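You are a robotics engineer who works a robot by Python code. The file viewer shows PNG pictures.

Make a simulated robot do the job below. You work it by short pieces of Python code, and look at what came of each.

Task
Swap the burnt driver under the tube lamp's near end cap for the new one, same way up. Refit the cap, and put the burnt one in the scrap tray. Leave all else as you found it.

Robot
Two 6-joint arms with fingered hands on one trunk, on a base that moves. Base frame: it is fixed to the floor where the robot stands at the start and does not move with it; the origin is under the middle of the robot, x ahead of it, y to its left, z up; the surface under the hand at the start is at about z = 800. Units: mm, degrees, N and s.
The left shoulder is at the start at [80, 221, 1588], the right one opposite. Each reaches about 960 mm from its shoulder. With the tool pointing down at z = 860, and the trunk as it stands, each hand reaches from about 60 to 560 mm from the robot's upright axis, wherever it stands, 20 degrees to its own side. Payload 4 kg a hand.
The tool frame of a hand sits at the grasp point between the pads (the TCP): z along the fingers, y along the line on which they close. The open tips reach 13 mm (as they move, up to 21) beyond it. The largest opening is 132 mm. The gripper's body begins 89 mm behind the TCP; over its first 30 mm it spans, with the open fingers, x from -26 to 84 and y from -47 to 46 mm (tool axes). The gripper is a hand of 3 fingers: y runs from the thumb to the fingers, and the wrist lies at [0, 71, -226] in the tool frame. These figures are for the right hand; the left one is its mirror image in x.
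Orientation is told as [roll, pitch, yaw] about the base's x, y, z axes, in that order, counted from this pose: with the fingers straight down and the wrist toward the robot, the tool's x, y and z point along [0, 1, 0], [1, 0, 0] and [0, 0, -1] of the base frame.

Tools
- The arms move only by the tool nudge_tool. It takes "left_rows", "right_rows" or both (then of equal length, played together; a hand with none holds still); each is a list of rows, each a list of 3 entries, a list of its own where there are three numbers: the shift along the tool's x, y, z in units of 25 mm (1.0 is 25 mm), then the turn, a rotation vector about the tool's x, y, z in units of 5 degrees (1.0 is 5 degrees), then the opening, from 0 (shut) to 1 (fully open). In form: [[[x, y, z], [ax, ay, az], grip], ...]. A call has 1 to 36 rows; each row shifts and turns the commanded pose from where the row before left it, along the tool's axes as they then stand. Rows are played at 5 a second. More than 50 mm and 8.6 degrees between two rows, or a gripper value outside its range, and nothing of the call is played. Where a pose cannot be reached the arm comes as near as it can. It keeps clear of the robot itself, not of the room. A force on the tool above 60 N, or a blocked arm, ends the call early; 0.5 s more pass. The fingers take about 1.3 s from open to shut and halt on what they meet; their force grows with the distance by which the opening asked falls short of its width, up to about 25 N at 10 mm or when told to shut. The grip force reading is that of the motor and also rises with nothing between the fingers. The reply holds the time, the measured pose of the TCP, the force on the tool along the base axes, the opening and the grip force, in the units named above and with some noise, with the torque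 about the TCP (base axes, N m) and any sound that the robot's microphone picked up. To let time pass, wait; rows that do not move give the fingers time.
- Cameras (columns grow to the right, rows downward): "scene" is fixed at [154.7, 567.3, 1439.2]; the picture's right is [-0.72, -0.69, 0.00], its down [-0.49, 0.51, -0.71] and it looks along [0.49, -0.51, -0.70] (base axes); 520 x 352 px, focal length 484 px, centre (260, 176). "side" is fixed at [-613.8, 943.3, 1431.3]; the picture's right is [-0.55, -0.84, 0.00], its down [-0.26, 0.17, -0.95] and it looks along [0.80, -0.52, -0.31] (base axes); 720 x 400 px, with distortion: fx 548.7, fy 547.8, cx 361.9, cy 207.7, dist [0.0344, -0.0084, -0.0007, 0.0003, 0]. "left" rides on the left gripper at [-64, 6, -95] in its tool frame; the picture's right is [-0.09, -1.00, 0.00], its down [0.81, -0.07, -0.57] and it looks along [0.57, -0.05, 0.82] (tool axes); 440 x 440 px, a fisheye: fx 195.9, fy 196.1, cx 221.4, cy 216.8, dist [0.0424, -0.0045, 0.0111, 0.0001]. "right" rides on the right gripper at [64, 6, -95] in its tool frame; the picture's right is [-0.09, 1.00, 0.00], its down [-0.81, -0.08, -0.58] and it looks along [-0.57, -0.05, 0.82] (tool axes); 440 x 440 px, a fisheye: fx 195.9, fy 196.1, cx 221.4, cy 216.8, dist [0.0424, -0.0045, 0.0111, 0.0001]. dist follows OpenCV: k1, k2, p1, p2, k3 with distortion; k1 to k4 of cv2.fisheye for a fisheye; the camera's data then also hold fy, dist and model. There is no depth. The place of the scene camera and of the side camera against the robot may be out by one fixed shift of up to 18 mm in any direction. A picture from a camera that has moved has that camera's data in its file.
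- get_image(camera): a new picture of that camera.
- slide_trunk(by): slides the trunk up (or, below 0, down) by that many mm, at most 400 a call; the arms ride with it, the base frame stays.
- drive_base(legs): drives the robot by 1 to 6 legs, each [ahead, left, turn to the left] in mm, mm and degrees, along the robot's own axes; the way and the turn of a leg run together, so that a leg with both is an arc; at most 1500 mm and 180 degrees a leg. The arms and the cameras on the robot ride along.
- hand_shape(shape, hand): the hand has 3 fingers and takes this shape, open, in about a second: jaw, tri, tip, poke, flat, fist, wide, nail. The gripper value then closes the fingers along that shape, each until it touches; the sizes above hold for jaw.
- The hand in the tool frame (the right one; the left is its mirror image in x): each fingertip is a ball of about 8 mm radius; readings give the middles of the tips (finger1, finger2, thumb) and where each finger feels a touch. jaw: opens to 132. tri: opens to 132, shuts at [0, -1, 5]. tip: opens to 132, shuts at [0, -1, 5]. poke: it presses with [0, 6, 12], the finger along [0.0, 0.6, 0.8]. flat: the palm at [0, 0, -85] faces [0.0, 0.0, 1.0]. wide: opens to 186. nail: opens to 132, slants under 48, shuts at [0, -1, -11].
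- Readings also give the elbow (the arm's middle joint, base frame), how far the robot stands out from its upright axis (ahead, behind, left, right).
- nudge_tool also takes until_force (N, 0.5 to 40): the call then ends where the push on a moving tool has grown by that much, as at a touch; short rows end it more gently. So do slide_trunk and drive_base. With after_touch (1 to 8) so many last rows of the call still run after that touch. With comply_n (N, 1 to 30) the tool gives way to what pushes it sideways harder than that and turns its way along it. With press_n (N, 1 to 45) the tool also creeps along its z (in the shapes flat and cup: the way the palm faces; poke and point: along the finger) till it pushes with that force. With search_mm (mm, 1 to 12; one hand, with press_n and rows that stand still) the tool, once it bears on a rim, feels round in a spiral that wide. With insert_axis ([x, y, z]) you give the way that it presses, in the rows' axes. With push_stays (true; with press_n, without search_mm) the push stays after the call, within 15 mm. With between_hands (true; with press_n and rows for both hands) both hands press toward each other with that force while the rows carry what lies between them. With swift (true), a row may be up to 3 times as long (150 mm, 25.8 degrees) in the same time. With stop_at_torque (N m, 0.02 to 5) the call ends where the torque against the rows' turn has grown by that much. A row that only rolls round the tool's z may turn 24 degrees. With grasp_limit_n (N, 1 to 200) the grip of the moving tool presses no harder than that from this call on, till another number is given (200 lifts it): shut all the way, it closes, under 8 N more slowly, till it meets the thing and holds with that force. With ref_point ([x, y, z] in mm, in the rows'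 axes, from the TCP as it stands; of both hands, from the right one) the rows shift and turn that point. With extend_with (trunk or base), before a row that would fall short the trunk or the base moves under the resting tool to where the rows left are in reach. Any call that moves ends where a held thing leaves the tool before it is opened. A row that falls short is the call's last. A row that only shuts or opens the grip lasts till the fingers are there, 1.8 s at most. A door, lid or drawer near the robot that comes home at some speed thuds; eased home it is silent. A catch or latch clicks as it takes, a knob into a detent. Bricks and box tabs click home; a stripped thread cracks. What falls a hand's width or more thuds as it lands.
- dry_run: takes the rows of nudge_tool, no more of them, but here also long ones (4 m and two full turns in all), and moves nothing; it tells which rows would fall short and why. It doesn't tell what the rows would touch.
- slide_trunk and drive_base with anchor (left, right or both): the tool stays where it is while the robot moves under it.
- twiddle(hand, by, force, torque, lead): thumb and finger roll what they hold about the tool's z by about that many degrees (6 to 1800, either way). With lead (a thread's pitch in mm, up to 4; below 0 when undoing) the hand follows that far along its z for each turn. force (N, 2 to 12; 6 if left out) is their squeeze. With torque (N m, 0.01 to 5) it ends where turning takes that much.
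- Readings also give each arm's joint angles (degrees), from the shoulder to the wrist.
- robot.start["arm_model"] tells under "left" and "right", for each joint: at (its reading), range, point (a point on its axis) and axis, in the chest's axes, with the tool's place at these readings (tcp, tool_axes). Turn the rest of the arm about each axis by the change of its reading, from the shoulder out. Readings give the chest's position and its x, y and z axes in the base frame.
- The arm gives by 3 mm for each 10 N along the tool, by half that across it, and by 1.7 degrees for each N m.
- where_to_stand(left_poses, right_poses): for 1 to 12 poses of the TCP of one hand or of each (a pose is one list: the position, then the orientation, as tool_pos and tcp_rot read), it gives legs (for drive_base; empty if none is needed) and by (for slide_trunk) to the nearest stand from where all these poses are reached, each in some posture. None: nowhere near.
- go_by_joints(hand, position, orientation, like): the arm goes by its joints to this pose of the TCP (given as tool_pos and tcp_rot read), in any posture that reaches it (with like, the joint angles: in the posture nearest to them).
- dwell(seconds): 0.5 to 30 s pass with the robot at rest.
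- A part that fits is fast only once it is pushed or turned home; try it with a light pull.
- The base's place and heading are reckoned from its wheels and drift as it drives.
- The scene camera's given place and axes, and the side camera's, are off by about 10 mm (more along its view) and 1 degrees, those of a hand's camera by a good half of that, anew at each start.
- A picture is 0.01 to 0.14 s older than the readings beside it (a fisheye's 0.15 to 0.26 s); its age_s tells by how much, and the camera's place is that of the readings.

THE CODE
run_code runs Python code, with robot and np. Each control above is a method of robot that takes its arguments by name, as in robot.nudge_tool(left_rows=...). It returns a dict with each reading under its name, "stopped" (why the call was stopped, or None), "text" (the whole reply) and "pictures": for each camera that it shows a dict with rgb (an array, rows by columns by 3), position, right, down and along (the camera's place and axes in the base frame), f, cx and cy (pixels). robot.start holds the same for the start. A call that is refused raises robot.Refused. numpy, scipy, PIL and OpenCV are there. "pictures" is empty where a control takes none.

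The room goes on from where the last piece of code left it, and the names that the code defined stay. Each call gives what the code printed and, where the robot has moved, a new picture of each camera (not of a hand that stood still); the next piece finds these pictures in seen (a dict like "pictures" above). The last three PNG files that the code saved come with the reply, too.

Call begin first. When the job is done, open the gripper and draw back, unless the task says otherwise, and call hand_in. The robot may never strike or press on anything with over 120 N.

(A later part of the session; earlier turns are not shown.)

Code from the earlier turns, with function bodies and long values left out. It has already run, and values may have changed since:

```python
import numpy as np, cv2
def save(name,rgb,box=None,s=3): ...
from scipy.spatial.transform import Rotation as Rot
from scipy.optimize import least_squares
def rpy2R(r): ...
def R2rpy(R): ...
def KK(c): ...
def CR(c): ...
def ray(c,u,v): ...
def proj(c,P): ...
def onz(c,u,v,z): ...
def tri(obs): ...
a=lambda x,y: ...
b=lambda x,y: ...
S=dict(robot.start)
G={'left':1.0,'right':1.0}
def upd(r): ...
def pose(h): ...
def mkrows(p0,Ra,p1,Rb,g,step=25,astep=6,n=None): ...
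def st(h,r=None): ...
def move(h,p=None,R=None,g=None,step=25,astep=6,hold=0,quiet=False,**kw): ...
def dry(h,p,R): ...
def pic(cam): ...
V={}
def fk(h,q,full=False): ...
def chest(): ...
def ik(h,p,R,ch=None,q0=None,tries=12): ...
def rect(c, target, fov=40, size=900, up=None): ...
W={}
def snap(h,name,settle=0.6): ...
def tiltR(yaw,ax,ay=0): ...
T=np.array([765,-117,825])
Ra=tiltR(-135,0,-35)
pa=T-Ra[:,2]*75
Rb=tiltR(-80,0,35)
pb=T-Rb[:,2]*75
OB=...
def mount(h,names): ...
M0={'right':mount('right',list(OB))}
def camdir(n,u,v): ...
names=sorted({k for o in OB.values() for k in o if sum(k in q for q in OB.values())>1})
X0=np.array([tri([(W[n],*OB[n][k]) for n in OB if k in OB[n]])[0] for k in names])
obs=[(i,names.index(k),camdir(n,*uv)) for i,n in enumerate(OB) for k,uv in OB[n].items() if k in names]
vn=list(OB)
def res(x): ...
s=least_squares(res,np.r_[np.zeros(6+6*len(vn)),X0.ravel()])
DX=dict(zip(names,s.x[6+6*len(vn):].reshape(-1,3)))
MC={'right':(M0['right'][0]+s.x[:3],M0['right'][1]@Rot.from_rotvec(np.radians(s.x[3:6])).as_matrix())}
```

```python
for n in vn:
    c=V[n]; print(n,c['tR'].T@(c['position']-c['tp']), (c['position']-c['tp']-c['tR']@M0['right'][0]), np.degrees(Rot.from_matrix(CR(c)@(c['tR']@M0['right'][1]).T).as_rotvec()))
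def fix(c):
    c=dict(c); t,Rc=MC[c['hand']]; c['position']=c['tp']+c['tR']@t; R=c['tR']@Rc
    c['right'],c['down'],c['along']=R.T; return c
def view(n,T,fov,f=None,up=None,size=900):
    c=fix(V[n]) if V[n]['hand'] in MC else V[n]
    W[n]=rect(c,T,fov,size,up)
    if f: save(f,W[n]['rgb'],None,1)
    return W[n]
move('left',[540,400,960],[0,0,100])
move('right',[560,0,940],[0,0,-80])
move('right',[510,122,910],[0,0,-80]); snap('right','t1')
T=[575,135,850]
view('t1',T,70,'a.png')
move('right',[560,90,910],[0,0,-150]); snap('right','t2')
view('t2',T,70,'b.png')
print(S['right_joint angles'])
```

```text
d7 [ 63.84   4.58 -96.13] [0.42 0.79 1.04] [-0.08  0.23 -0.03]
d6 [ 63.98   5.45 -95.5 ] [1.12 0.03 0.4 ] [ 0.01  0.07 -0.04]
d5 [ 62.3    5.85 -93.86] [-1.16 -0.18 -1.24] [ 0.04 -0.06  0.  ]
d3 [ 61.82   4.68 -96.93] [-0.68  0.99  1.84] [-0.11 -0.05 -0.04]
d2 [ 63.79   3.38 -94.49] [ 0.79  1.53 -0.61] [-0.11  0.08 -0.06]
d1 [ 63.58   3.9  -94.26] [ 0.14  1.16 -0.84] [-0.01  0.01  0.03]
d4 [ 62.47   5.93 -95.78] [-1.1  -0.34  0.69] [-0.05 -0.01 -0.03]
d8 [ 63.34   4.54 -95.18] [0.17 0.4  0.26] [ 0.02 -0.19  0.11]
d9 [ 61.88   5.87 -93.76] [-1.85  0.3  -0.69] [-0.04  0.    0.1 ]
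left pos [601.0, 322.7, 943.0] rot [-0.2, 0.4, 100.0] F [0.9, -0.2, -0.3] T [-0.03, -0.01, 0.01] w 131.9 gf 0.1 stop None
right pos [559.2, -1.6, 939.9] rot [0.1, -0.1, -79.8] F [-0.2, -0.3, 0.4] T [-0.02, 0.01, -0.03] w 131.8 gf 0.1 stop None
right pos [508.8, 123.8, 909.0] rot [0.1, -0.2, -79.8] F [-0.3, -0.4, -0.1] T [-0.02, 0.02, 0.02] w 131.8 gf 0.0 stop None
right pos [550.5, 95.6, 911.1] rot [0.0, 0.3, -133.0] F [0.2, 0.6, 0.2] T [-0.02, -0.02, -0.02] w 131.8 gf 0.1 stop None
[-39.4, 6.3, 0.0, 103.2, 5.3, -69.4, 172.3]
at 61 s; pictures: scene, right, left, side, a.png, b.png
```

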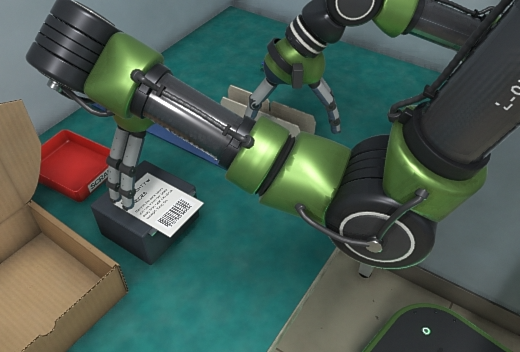

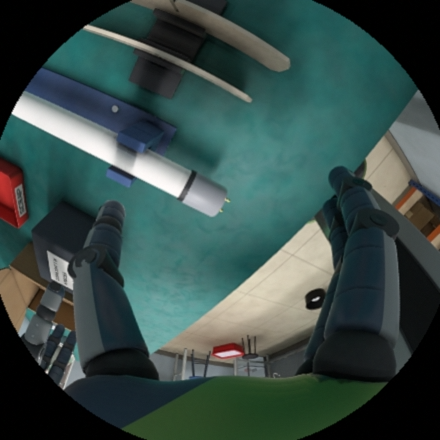

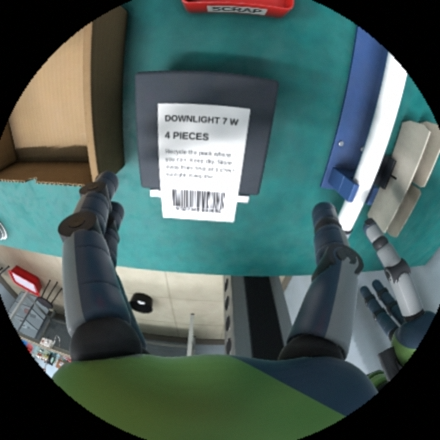

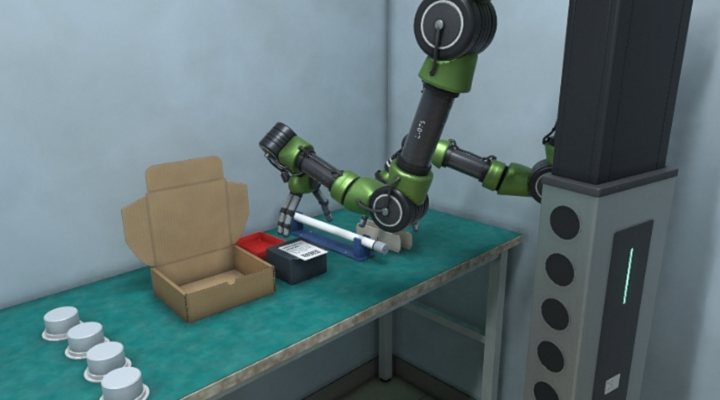

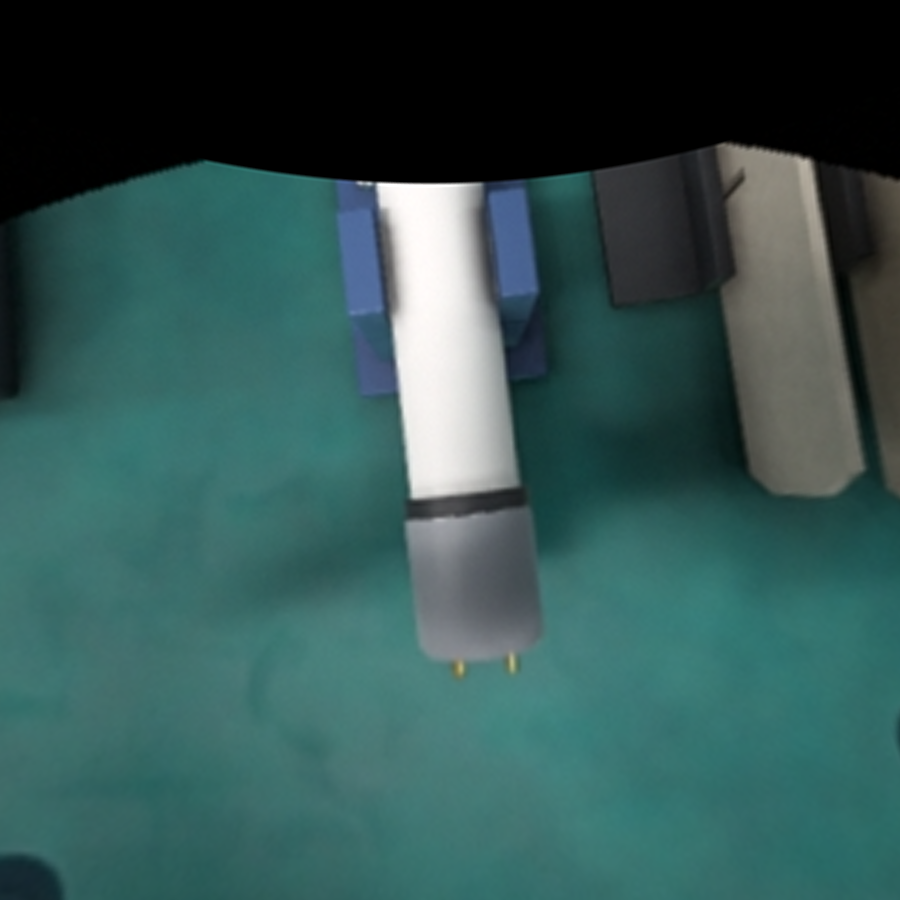

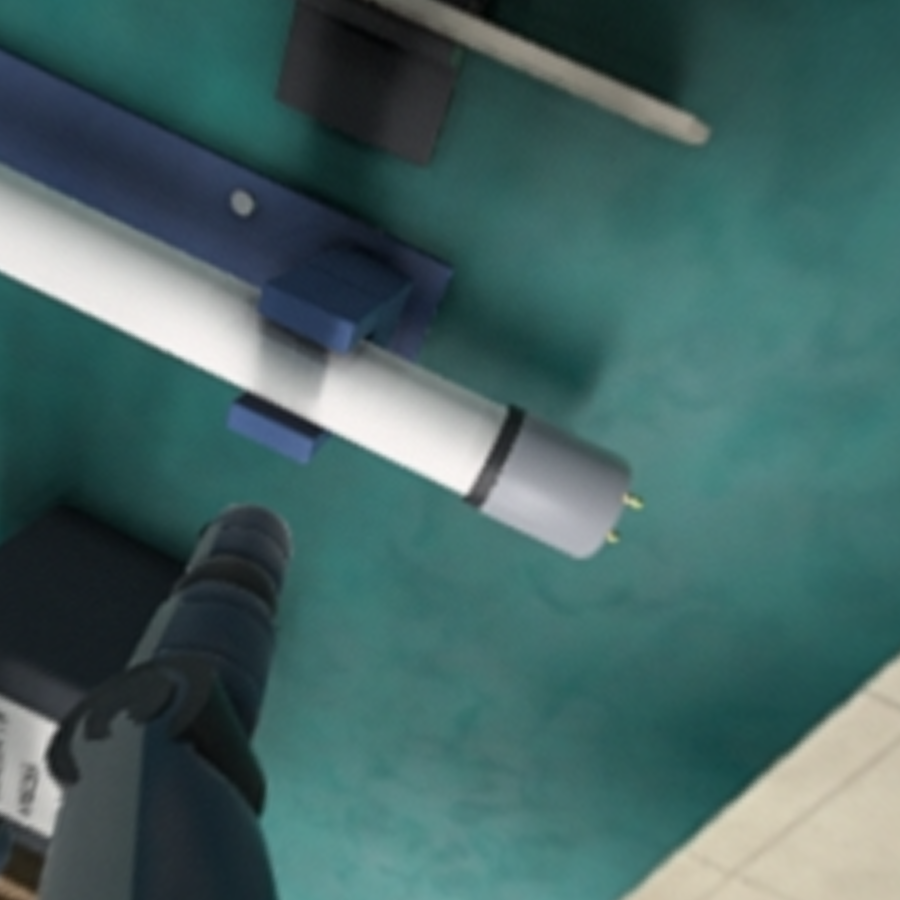

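```python
L=[]
for i in range(6):
    r=robot.dwell(seconds=0.5); c=robot.get_image(camera='right')['pictures']['right']
    L.append(np.r_[r['right_tool_pos'],r['right_tcp_rot'],c['position']])
L=np.array(L); print(L); print(L.std(0))
print(robot.get_image(camera='right')['text'])
move('right',[520,170,915],[0,0,-50]); snap('right','t3'); view('t3',T,70,'a.png')
move('right',[460,110,900],[0,0,-80]); snap('right','t4'); view('t4',[550,130,850],60,'b.png')
move('right',[600,140,915],[0,0,-80]); snap('right','t5'); view('t5',[640,145,850],80,'c.png')
```

```text
[[ 550.6   95.5  911.3    0.     0.3 -132.9  591.2   49.3 1005.7]
 [ 550.5   95.5  911.3    0.     0.3 -132.9  591.2   49.3 1005.7]
 [ 550.5   95.5  911.3    0.     0.3 -132.9  591.2   49.3 1005.7]
 [ 550.5   95.5  911.3    0.     0.3 -132.9  591.2   49.3 1005.7]
 [ 550.5   95.5  911.3    0.     0.3 -132.9  591.2   49.3 1005.7]
 [ 550.5   95.5  911.3    0.     0.3 -132.9  591.2   49.3 1005.7]]
[0.04 0.   0.   0.   0.   0.   0.   0.   0.  ]
taken
right pos [518.6, 169.5, 916.1] rot [-0.5, 0.2, -50.3] F [-1.2, 0.4, 0.4] T [-0.05, 0.0, 0.0] w 131.8 gf 0.2 stop None
right pos [459.4, 112.7, 898.7] rot [0.1, 0.0, -80.0] F [-0.3, -0.2, -0.6] T [-0.02, 0.0, -0.01] w 131.8 gf 0.2 stop None
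right pos [600.5, 138.2, 915.1] rot [0.1, -0.1, -80.0] F [0.0, -0.3, -0.2] T [0.01, 0.02, 0.0] w 131.8 gf 0.1 stop None
at 73 s; pictures: scene, right, side, a.png, b.png, c.png
```

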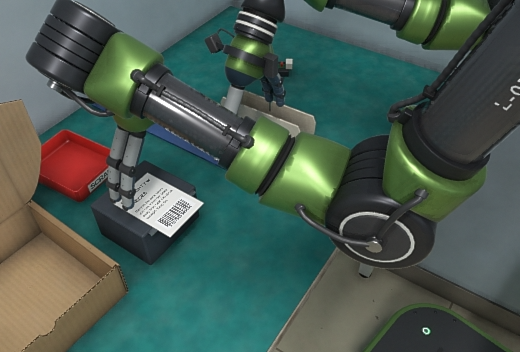

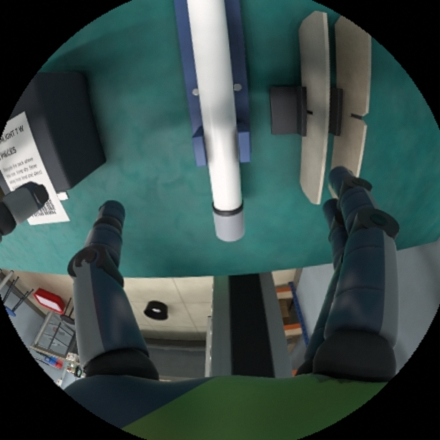

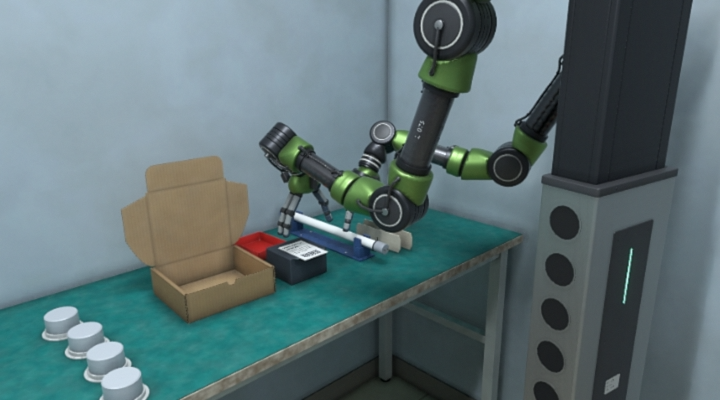

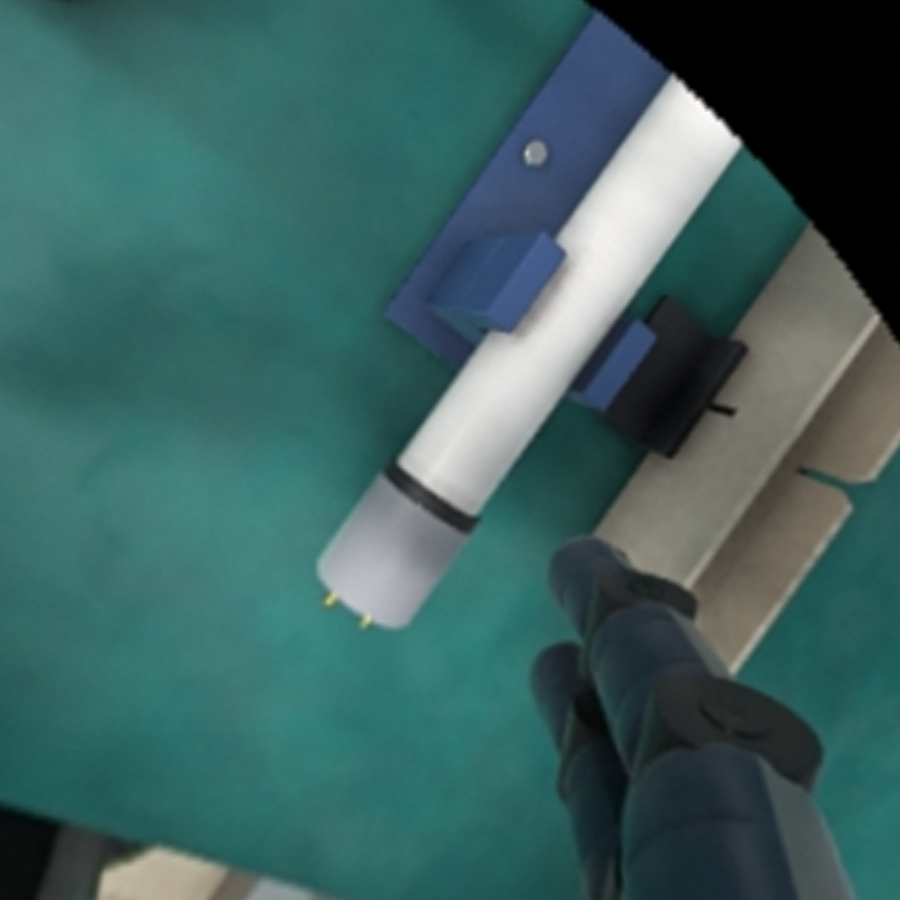

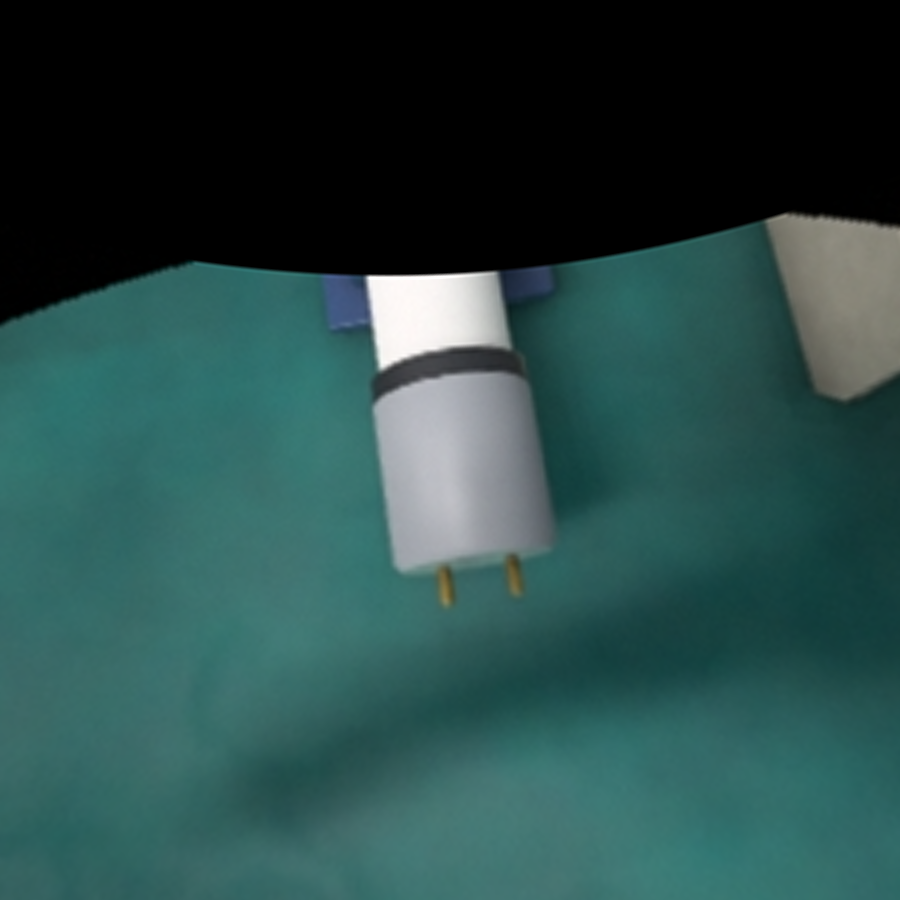

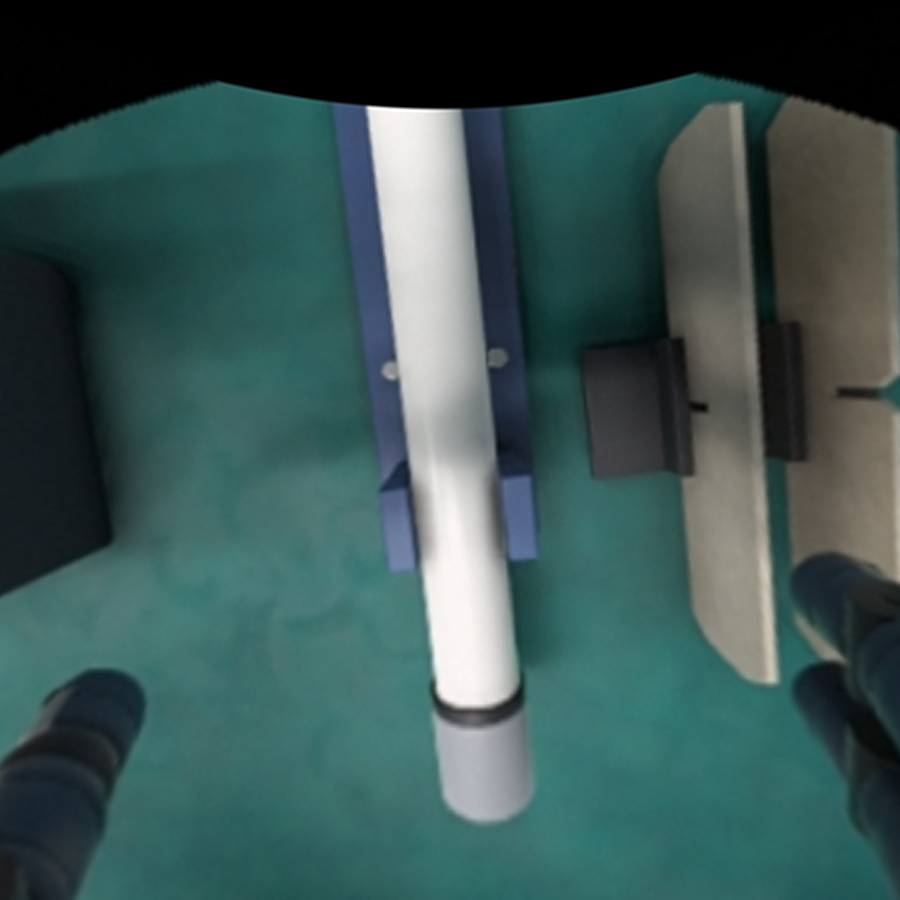

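```python
def res2(x,mode):
    X=x[6:].reshape(-1,3); out=[]; cams=[]
    dR=Rot.from_rotvec(np.radians(x[3:6])).as_matrix()
    for n in vn:
        c=V[n]
        if mode==0: cams.append((c['tp']+c['tR']@(M0['right'][0]+x[:3]),c['tR']@M0['right'][1]@dR))
        else: cams.append((c['position']+c['tR']@x[:3],CR(c)@dR))
    for i,j,d in obs:
        q=cams[i][1].T@(X[j]-cams[i][0]); q/=np.linalg.norm(q); out+=list((q-d)/0.0015)
    return np.r_[out,x[:3]/4,x[3:6]/0.6]
for mode in (0,1):
    s2=least_squares(res2,np.r_[np.zeros(6),X0.ravel()],args=(mode,)); print(mode,s2.cost,s2.x[:6])
print('pinL',tri([(W['t1'],460,677),(W['t2'],620,539),(W['t3'],326,605),(W['t4'],448,605)]))
print('pinR',tri([(W['t1'],513,671),(W['t2'],642,504),(W['t3'],364,627),(W['t4'],518,596)]))
print('screwL',tri([(W['t3'],535,153),(W['t5'],392,370)]))
print('screwR',tri([(W['t2'],242,203),(W['t5'],497,357)]))
print('plate cL',tri([(W['t1'],362,395),(W['t3'],386,316),(W['t4'],330,329)]))
print('plate cR',tri([(W['t1'],547,376),(W['t2'],453,270),(W['t4'],554,292)]))
print('post L near outer',tri([(W['t1'],350,314),(W['t2'],305,462),(W['t3'],488,317),(W['t5'],390,571)]))
print('post R near outer',tri([(W['t1'],538,291),(W['t2'],357,322),(W['t3'],605,410),(W['t5'],537,558)]))
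```

```text
0 382.885404531903 [-4.59  2.07 -0.32  0.64 -0.74 -0.61]
1 307.5856162300704 [-2.98 -1.2  -1.33 -0.07 -0.03 -0.13]
pinL (array([521.18, 128.47, 848.69]), [0.5, 0.9, 0.8, 1.0])
pinR (array([523.54, 115.81, 848.92]), [0.7, 1.2, 1.4, 1.0])
screwL (array([662.75, 169.13, 805.29]), [0.7, 0.7])
screwR (array([671.76, 129.91, 805.84]), [1.0, 1.0])
plate cL (array([591.39, 165.26, 807.37]), [0.7, 0.4, 0.9])
plate cR (array([604.28, 107.92, 799.03]), [1.3, 1.0, 0.4])
post L near outer (array([604.51, 158.78, 860.96]), [0.9, 1.2, 1.3, 0.8])
post R near outer (array([612.38, 116.5 , 860.05]), [0.9, 1.3, 0.9, 1.1])
at 73 s; pictures: none, as the robot has not moved
```

```python
from scipy.ndimage import map_coordinates, gaussian_filter1d
def unit(v): v=np.array(v,float); return v/np.linalg.norm(v)
def sil(c,A,u,r,ss,rng=3.5,ch=0,minc=25):
    """silhouette rays of a bright cylinder"""
    out=[]; img=c['rgb'][...,ch].astype(float); o=c['position']
    for s_ in ss:
        Pc=A+u*s_; w=Pc-o; wp=w-u*(w@u); D=np.linalg.norm(wp); e=wp/D; n=np.cross(u,e)
        for sg in (1,-1):
            nn=sg*n*np.sqrt(1-(r/D)**2)-e*r/D
            tt=np.arange(-rng,rng+.01,0.1); Q=Pc+nn*(r+tt[:,None]); uv=proj(c,Q)
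            if c.get('model')=='fisheye' and np.hypot(*(uv-220).T).max()>222: continue
            if uv.min()<1 or uv.max()>438: continue
            pr=map_coordinates(img,[uv[:,1],uv[:,0]],order=3,mode='nearest'); g=-gaussian_filter1d(pr,4,order=1,mode='nearest'); k=g.argmax()
            if k<4 or k>len(tt)-5 or pr[max(k-15,0)]-pr[min(k+15,len(tt)-1)]<minc: continue
            out.append((o,unit(Q[k]-o),s_,sg))
    return out
def linedist(o,d,A,u):
    n=np.cross(d,u); return abs((A-o)@n)/np.linalg.norm(n)
def fitcyl(cs,A,u,r,ss,it=2,fixr=False,**kw):
    for _ in range(it):
        R_=[x for c in cs for x in sil(c,A,u,r,ss,**kw)]
        l=unit(np.cross([0,0,1],u)); up=np.cross(u,l)
        f=lambda x:np.r_[[linedist(o,d,A+l*x[0]+up*x[1],unit(u+l*x[2]/100+up*x[3]/100))-r-x[4] for o,d,_,_ in R_],x[3]*3,x[4]*(100 if fixr else 0)]
        s=least_squares(f,np.zeros(5),loss='soft_l1',f_scale=0.5); x=s.x
        A=A+l*x[0]+up*x[1];u=unit(u+l*x[2]/100+up*x[3]/100);r+=x[4]
    return A,u,r,np.sqrt(np.mean(s.fun**2)),len(R_)
A=np.array([529.5,123.5,848.5]); u=unit([np.cos(np.radians(10.5)),np.sin(np.radians(10.5)),0])
ss=list(range(42,66,4))+list(range(115,260,8))
tv=['t1','t2','t3','t4','t5']
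o=fitcyl([fix(V[n]) for n in tv],A,u,13,ss); print(o,np.degrees(np.arctan2(o[1][1],o[1][0])))
A,u=o[0],o[1]
print(fitcyl([fix(V[n]) for n in tv],A,u,14.5,range(4,28,3),minc=15))
for n in tv: print(n,fitcyl([fix(V[n])],A,u,o[2],ss,fixr=True)) if n!='t4' else 0
# axial stations on the top line
def topst(n,px,py,rad):
    o_,d=ray(W[n],px,py); 
    f=lambda t:np.linalg.norm(np.cross(o_+d*t-A,u))-rad
    from scipy.optimize import brentq
    t1=np.linalg.norm(A+u*20-o_); ts=np.linspace(50,t1+100,600); v=[f(t) for t in ts]; k=np.argmax(np.array(v)<0)
    t=brentq(f,ts[k-1],ts[k]); return (o_+d*t-A)@u
print('t1',[topst('t1',*p,14.7) for p in ((467,495),(468,514),(483,659))])
print('t4',[topst('t4',*p,14.7) for p in ((445,351),(447,377),(474,552))])
```

```text
(array([529.49, 123.54, 848.66]), array([ 0.98,  0.18, -0.  ]), np.float64(13.297039839710283), np.float64(0.5907994907896943), 117) 10.630012044855443
(array([529.37, 124.18, 852.42]), array([ 0.98,  0.19, -0.  ]), np.float64(14.707641811346225), np.float64(1.0347497548191902), 76)
t1 (array([529.32, 124.47, 846.21]), array([ 0.98,  0.18, -0.  ]), np.float64(13.297038847522671), np.float64(0.07215207753060005), 12)
t2 (array([529.82, 121.77, 850.21]), array([ 0.98,  0.19, -0.  ]), np.float64(13.297036014043579), np.float64(0.0744383521865812), 38)
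t3 (array([529.74, 122.22, 847.77]), array([ 0.98,  0.18, -0.  ]), np.float64(13.297038254767811), np.float64(0.06350109977787984), 21)
t5 (array([529.44, 123.84, 847.33]), array([ 0.98,  0.18, -0.  ]), np.float64(13.297031892010427), np.float64(0.11860347477766493), 36)
t1 [np.float64(35.93399709062574), np.float64(31.80142550870158), np.float64(0.4848927929500028)]
t4 [np.float64(36.18199844222589), np.float64(31.35884588136955), np.float64(0.3619236611324306)]
at 73 s; pictures: none, as the robot has not moved
```

```python
u=unit([u[0],u[1],0]); lat=np.cross([0,0,1],u); Z=np.array([0,0,1.]); HD=np.degrees(np.arctan2(u[1],u[0]))
def TP(s,l=0,z=0): return A+u*s+lat*l+Z*z
def TC(p): d=np.array(p)-A; return np.array([d@u,d@lat,d[2]])
move('right',[600,-120,930],[0,0,-80])
move('left',[560,250,920],[0,0,100])
move('left',TP(-20,0,55),[0,0,HD+90]); snap('left','k1'); view('k1',T,70,'a.png')
move('left',[545,170,910],[0,0,150]); snap('left','k2'); view('k2',T,70,'b.png')
move('left',[530,85,910],[0,0,60]); snap('left','k3'); view('k3',T,70,'c.png')
```

```text
right pos [601.3, -122.1, 929.3] rot [0.2, 0.1, -80.0] F [0.3, 0.8, 0.0] T [0.05, 0.0, -0.05] w 131.8 gf 0.0 stop None
left pos [558.9, 249.6, 918.7] rot [-0.2, 0.0, 100.1] F [0.0, -0.6, -0.9] T [-0.01, 0.05, 0.0] w 131.9 gf 0.0 stop None
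left pos [511.0, 118.5, 903.6] rot [0.1, 0.0, 100.6] F [0.2, 0.3, 0.3] T [0.0, -0.02, 0.0] w 131.9 gf 0.0 stop None
left pos [545.2, 170.1, 910.5] rot [-0.4, 0.0, 150.3] F [0.2, 0.0, 0.6] T [0.0, 0.01, 0.03] w 131.9 gf 0.0 stop None
left pos [530.0, 87.0, 909.2] rot [0.0, 0.0, 63.3] F [-0.7, 0.6, 0.2] T [0.02, 0.02, -0.03] w 131.9 gf 0.0 stop None
at 87 s; pictures: scene, right, left, side, a.png, b.png, c.png
```

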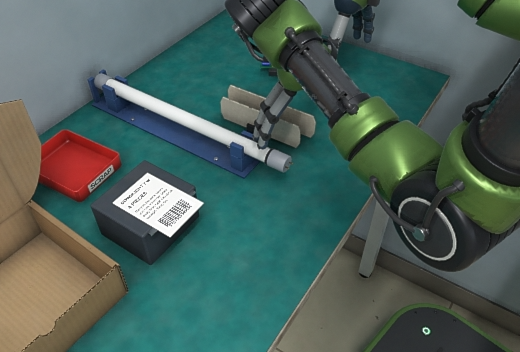

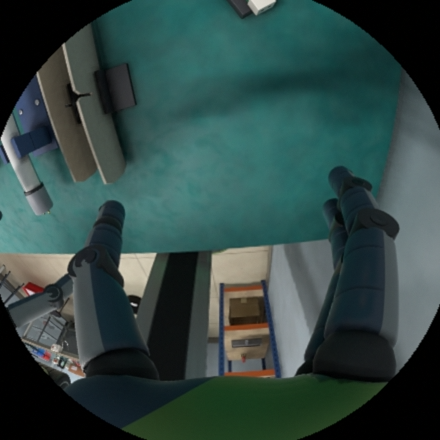

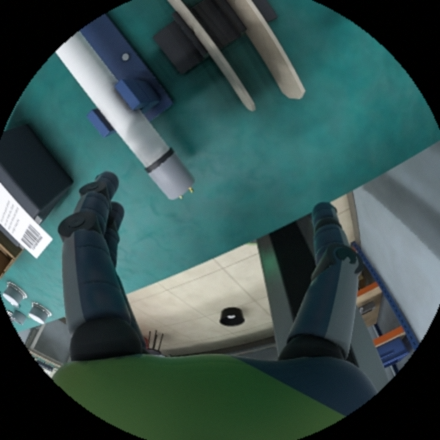

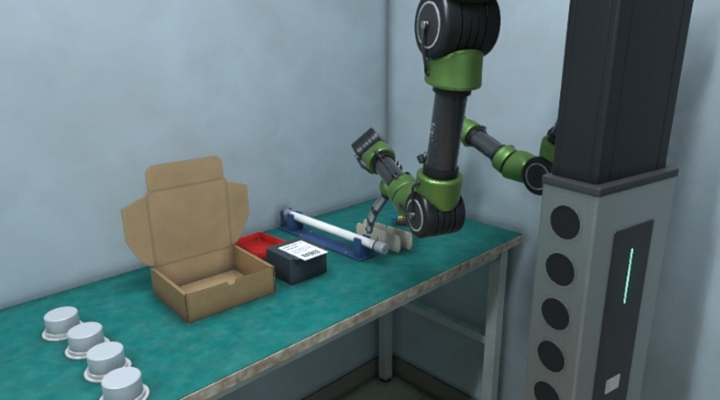

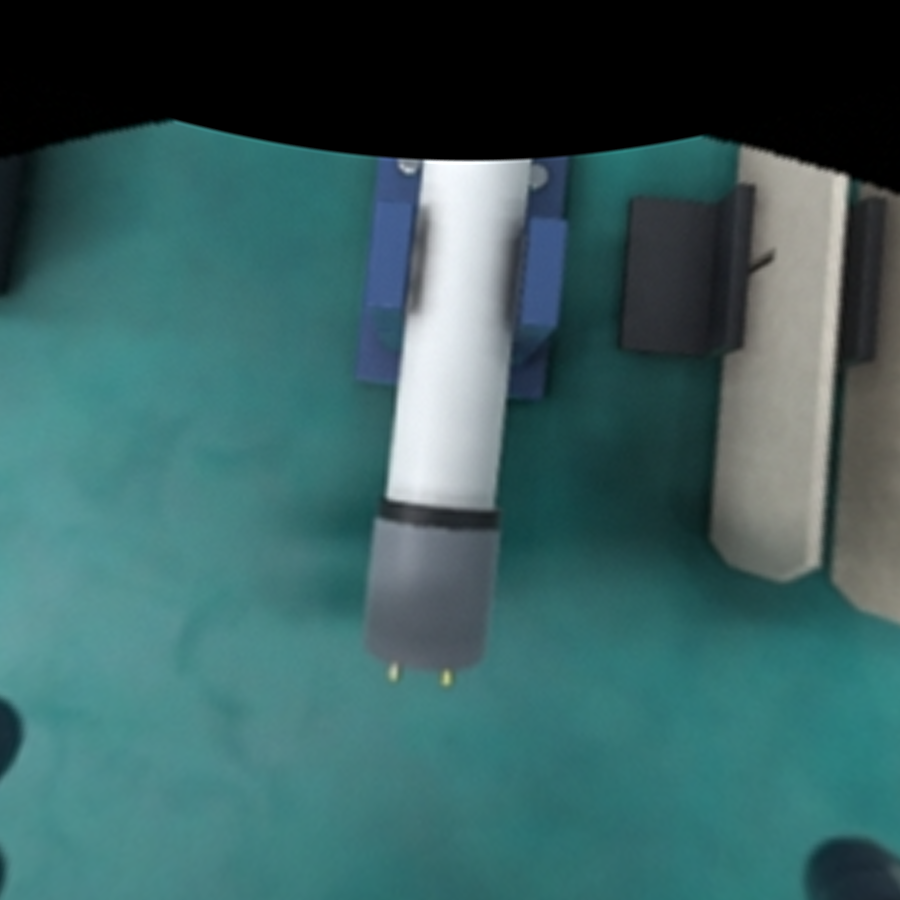

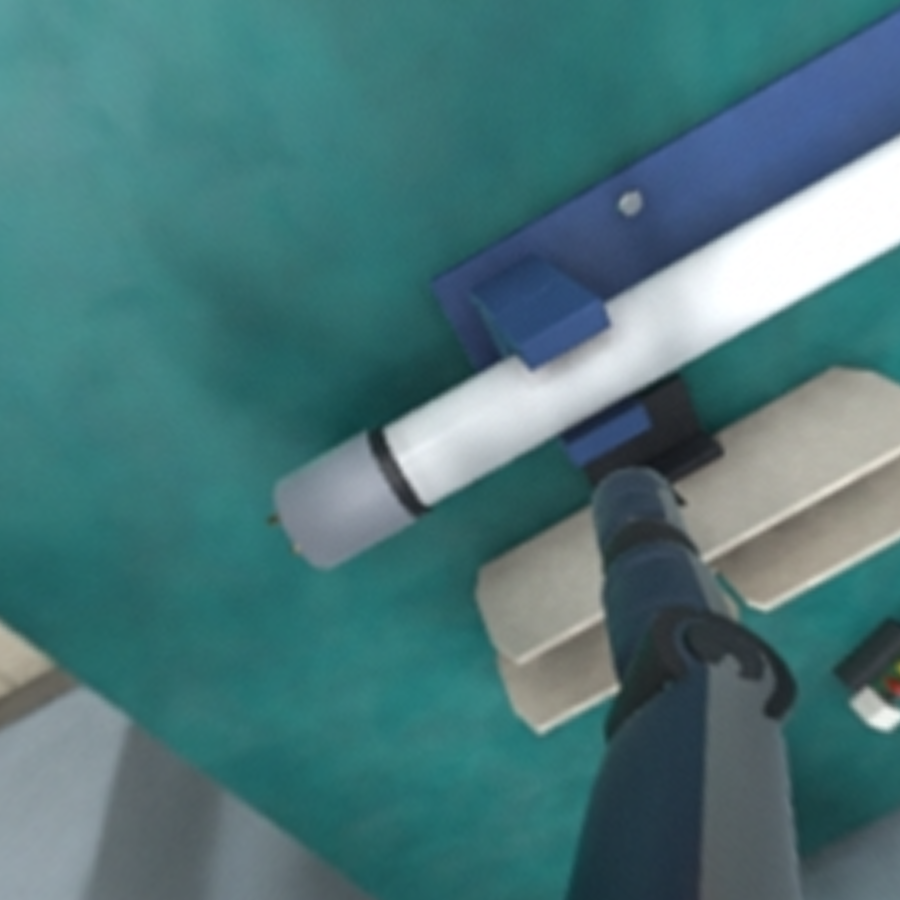

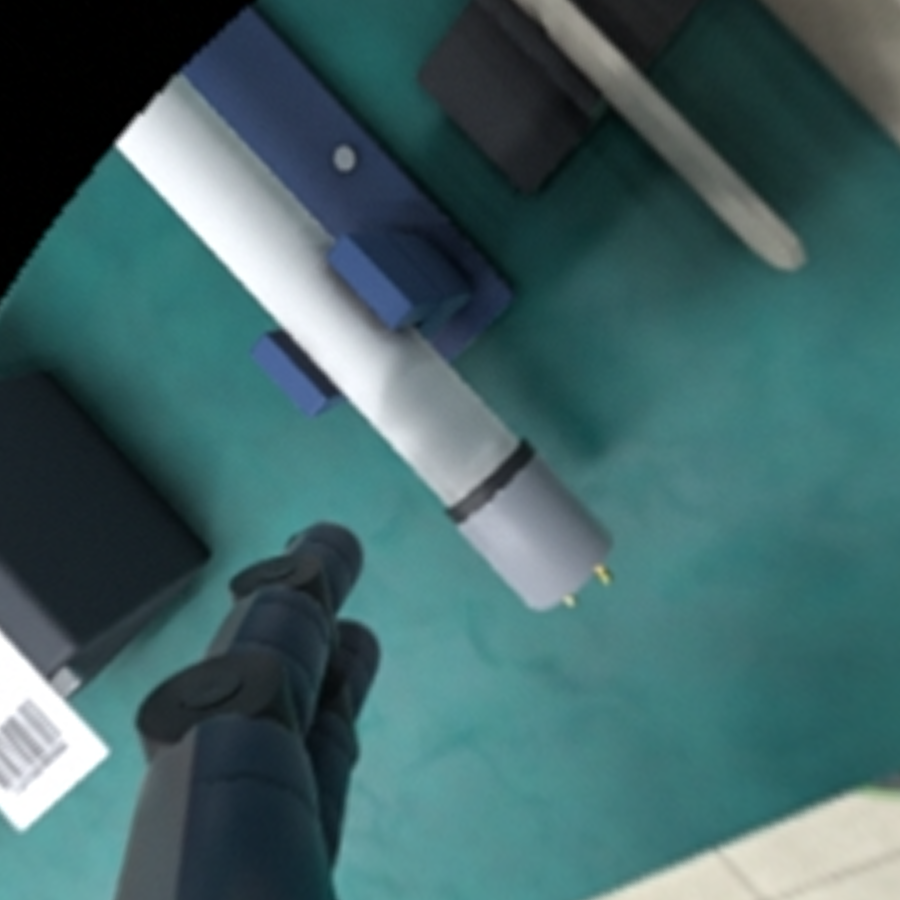

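```python
KP=dict(pinL=[521.18,128.47,848.69],pinR=[523.54,115.81,848.92],sL=[662.75,169.13,805.5],sR=[671.76,129.91,805.5],pL=[604.51,158.78,860.6],pR=[612.38,116.5,860.4])
OL={'k1':dict(pinL=(394,681),pinR=(446,687),sL=(408,164),sR=(538,176),pL=(367,305),pR=(558,325)),
'k2':dict(pinL=(268,521),pinR=(294,551),sL=(630,202),pL=(521,349),pR=(577,467)),
'k3':dict(pinL=(573,604),pinR=(609,582),sR=(344,158),pL=(313,416),pR=(415,312))}
M0['left']=mount('left',list(OL))
ol=[(i,k,camdir(n,*uv)) for i,n in enumerate(OL) for k,uv in OL[n].items()]; vl=list(OL)
def res3(x):
    t=M0['left'][0]+x[:3]; Rc=M0['left'][1]@Rot.from_rotvec(np.radians(x[3:6])).as_matrix(); dv=x[6:].reshape(-1,3); out=[]
    for i,k,d in ol:
        c=V[vl[i]]; q=(c['tR']@Rc).T@(np.array(KP[k])-(c['tp']+dv[i]+c['tR']@t)); out+=list((unit(q)-d)/0.003)
    return np.r_[out,x[:3]/4,x[3:6]/0.6,dv.ravel()/0.8]
s=least_squares(res3,np.zeros(15)); print(s.x,np.sqrt(np.mean(s.fun**2)))
MC['left']=(M0['left'][0]+s.x[:3],M0['left'][1]@Rot.from_rotvec(np.radians(s.x[3:6])).as_matrix())
print(MC['left'][0],MC['right'][0])
RL=rpy2R([0,0,HD+90]); RR=rpy2R([0,0,HD-90])
move('left',TP(16,0,50),RL,g=0.45,hold=5); snap('left','k4')
print(TC(S['left_tool_pos']),S['left_fingertips'])
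def mark(w,pts,f,col=(255,0,0)):
    im=w['rgb'].copy()
    for p in proj(w,np.array(pts)): cv2.drawMarker(im,(int(round(p[0])),int(round(p[1]))),col,cv2.MARKER_CROSS,14,1)
    save(f,im,None,1)
def tips(h): p,R=pose(h); return [p+R@np.array(t) for t in S[h+'_fingertips']]
w=view('k4',TP(16,0,20),60); mark(w,tips('left')+[TP(0,0,14.7),TP(36,0,14.7),TP(16,14.7),TP(16,-14.7)],'a.png')
```

```text
[-1.51 -3.24 -7.79  0.53  0.09  0.17 -0.35  0.25  0.14  0.02 -0.52  0.18  0.64 -0.51 -0.01] 0.5876329184011029
[ -65.63    3.94 -102.15] [ 59.59   5.68 -95.1 ]
left pos [546.5, 125.5, 898.0] rot [-0.1, 0.5, 100.5] F [-0.2, 0.6, 1.1] T [0.0, 0.0, 0.01] w 58.9 gf 0.0 stop None
[17.08 -1.21 49.34] [[-12.1, 36.9, 4.6], [12.0, 36.6, 5.0], [-0.3, -39.8, 4.3]]
at 90 s; pictures: scene, left, side, a.png
```

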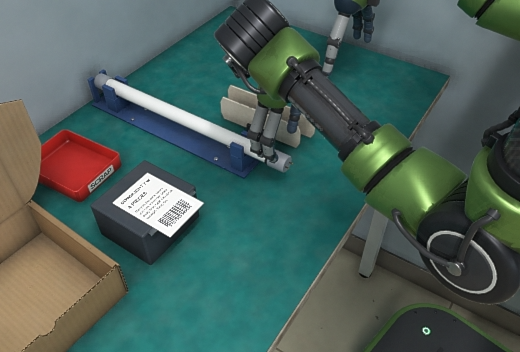

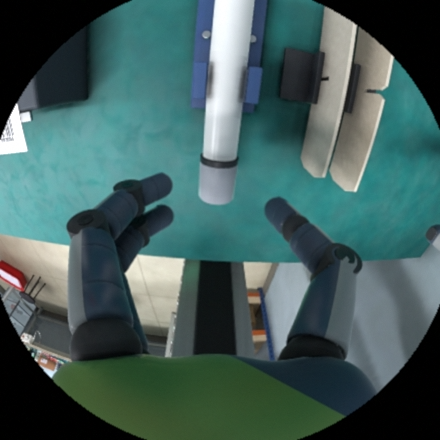

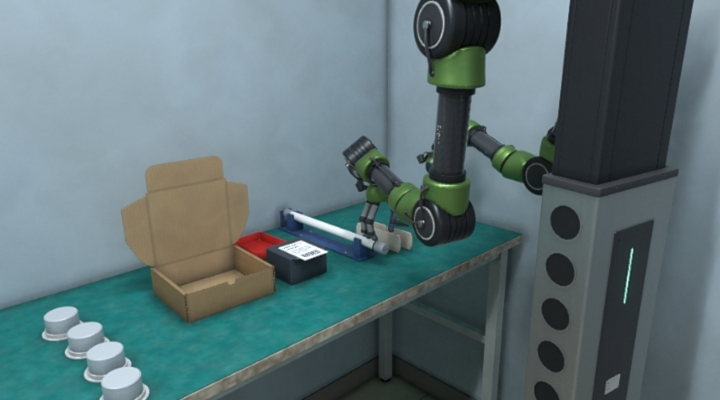

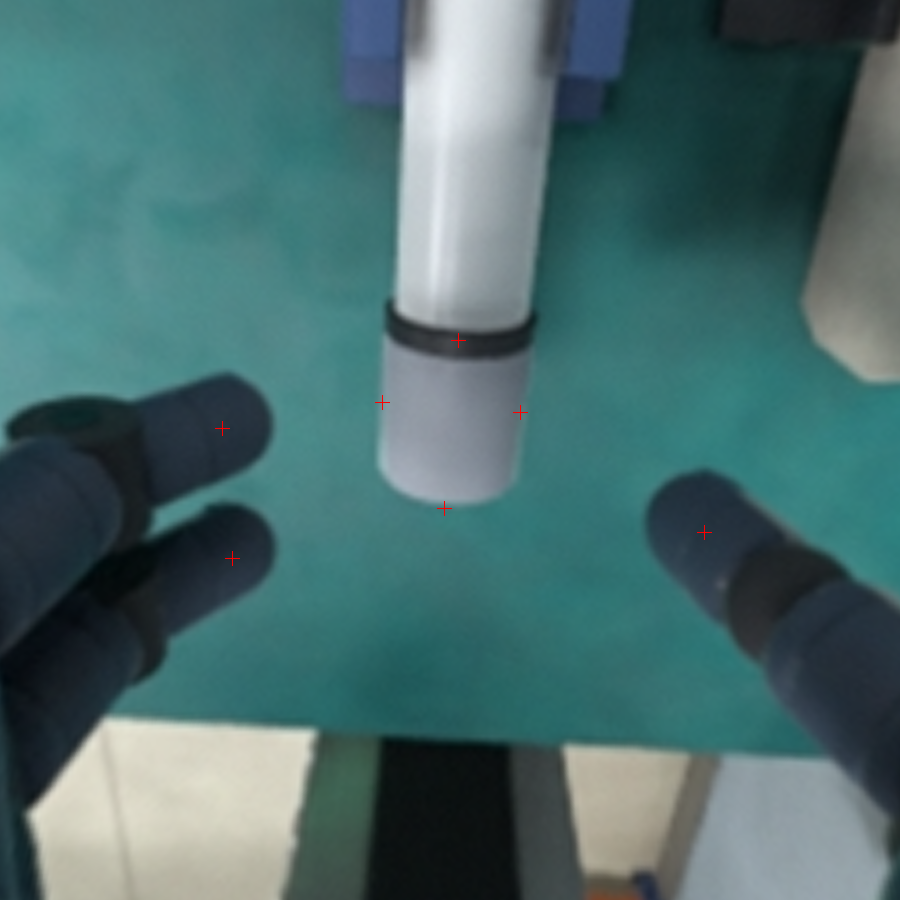

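```python
def fine(h,p,R,tol=0.4,n=3,**kw):
    for i in range(n):
        p0,Ra=pose(h)
        if np.linalg.norm(p0-p)<tol and np.degrees(Rot.from_matrix(Ra.T@R).magnitude())<0.25: break
        r=move(h,p,R,hold=2,quiet=True,**kw)
        if r['stopped']: break
    st(h); print('  tube coords',TC(S[h+'_tool_pos']))
sc0=pic('scene')
move('left',TP(16.5,1,4),RL,step=10,until_force=5)
fine('left',TP(16.5,1,4),RL)
snap('left','k5')
w=view('k5',TP(16,0,0),60); mark(w,tips('left')+[TP(0,0,14.7),TP(36,0,14.7),TP(16,14.7),TP(16,-14.7)],'a.png')
save('b.png',pic('scene')['rgb'],(220,110,320,190),9)
```

```text
left pos [546.7, 127.9, 852.1] rot [-0.2, -0.2, 100.3] F [-0.5, 0.5, -0.6] T [-0.01, 0.02, 0.0] w 58.9 gf 0.1 stop None
left pos [545.0, 126.7, 851.8] rot [0.2, 0.3, 100.4] F [0.0, 0.6, 0.0] T [-0.03, -0.01, 0.01] w 58.9 gf 0.1 stop None
  tube coords [15.82  0.24  3.14]
at 95 s; pictures: scene, left, side, a.png, b.png
```

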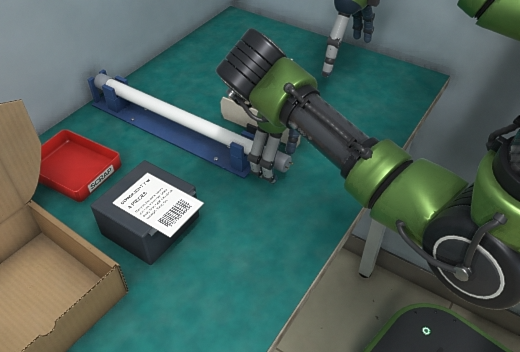

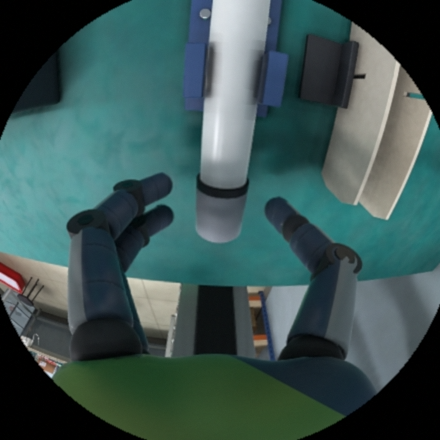

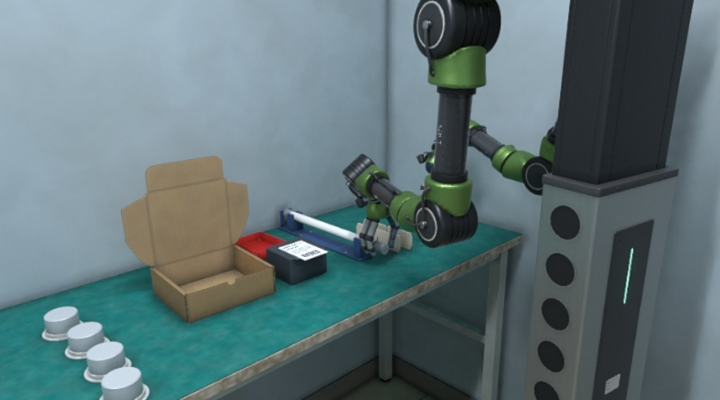

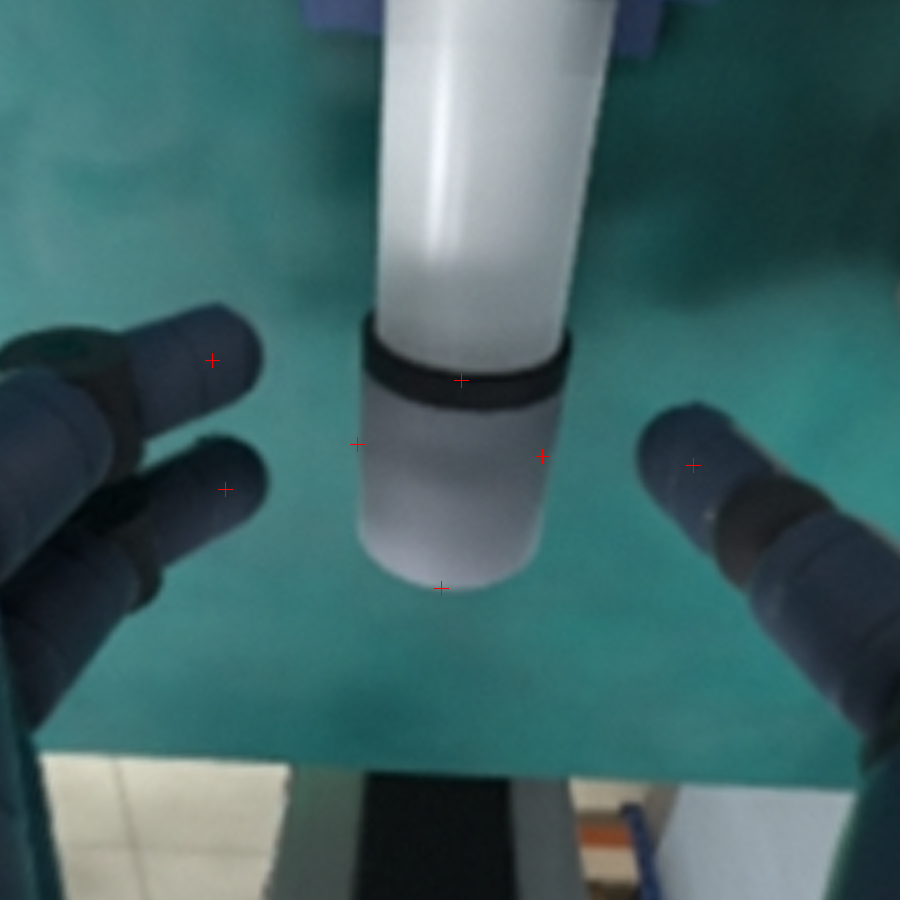

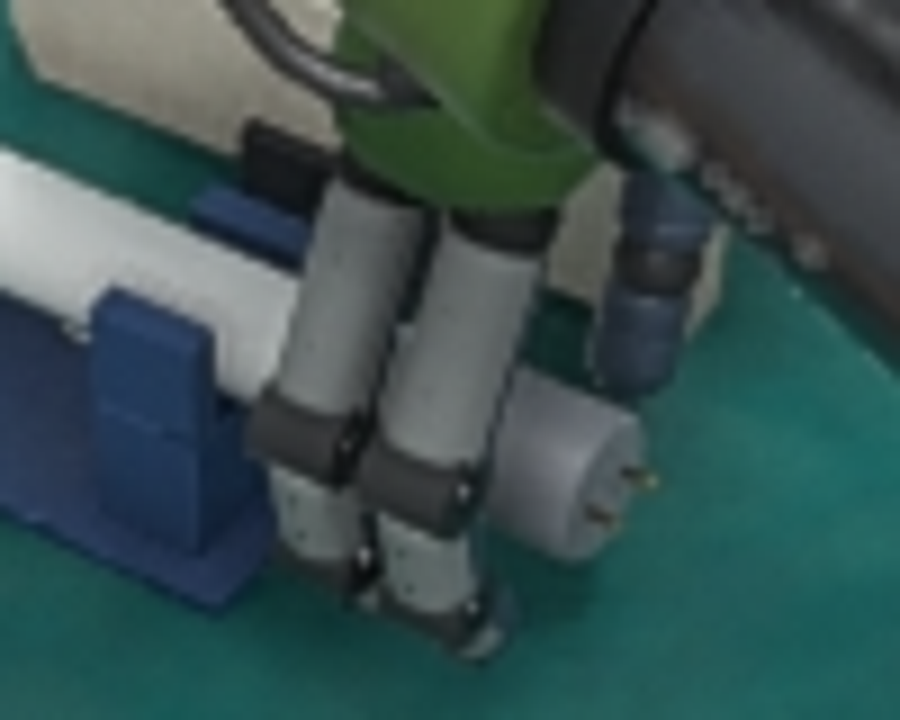

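```python
def grip(h,g,n=1,**kw):
    G[h]=g; r=upd(robot.nudge_tool(**{h+'_rows':[[[0,0,0],[0,0,0],g]]*n},**kw)); return r
def tf(h):
    F=np.array(S[h+'_ft_force']); T_=np.array(S[h+'_wrist_torque'])
    print(h,'tube pos',TC(S[h+'_tool_pos']),'rot',S[h+'_tcp_rot'],'F(s,l,z)',np.array([F@u,F@lat,F[2]]),'T',np.array([T_@u,T_@lat,T_[2]]),'w',S[h+'_grip_width'],'gf',S[h+'_gripper_force'],'stop',S['stopped'])
def extra(r):
    for l in r['text'].split('\n'):
        if not any(l.startswith(k) for k in ('t:','left_tool','left_tcp','left_ft','left_wrist','left_grip','left_shape','left_fingertips','left_joint','left_elbow','right_tool','right_tcp','right_ft','right_wrist','right_grip','right_shape','right_fingertips','right_joint','right_elbow','trunk travel','robot x','stands out','chest')): print('  >',l)
r=grip('left',0.0,8,grasp_limit_n=6); tf('left'); extra(r); print(S['left_fingertips'])
r=grip('left',0.0,6,grasp_limit_n=20); tf('left'); extra(r); print(S['left_fingertips'])
snap('left','k6'); w=view('k6',TP(16,0,0),60,'a.png')
```

```text
left tube pos [15.77 -0.05  2.94] rot [0.2, 0.3, 100.4] F(s,l,z) [-0.13 -2.32 -0.3 ] T [ 0.01 -0.02  0.01] w 26.4 gf 5.6 stop None
  > left_mean force: [0.07, -0.53, 0.08]
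  > left_touch: [[-12.1, 14.5, 2.5], [11.7, 13.8, 3.2], [-0.1, -14.6, 1.5]]
  > right_mean force: [0.1, 0.19, 0.02]
  > left joints allow a turn about the tool's z of: [40.0, -60.0]
[[-11.7, 19.4, 4.5], [12.8, 19.9, 5.1], [-0.1, -21.9, 4.0]]
left tube pos [16.06  0.4   2.34] rot [0.2, 0.3, 100.4] F(s,l,z) [-0.06 -1.41  0.9 ] T [ 0.   -0.05 -0.04] w 27.1 gf 19.9 stop None
  > left_mean force: [0.44, -1.58, -0.19]
  > left_touch: [[-12.7, 13.4, 2.9], [12.0, 14.0, 3.3], [-0.4, -14.2, 1.8]]
  > right_mean force: [-0.05, 0.01, -0.02]
  > left joints allow a turn about the tool's z of: [40.0, -60.0]
[[-12.2, 18.8, 3.7], [12.2, 19.4, 4.2], [-0.1, -21.1, 2.8]]
at 100 s; pictures: scene, left, side, a.png
```

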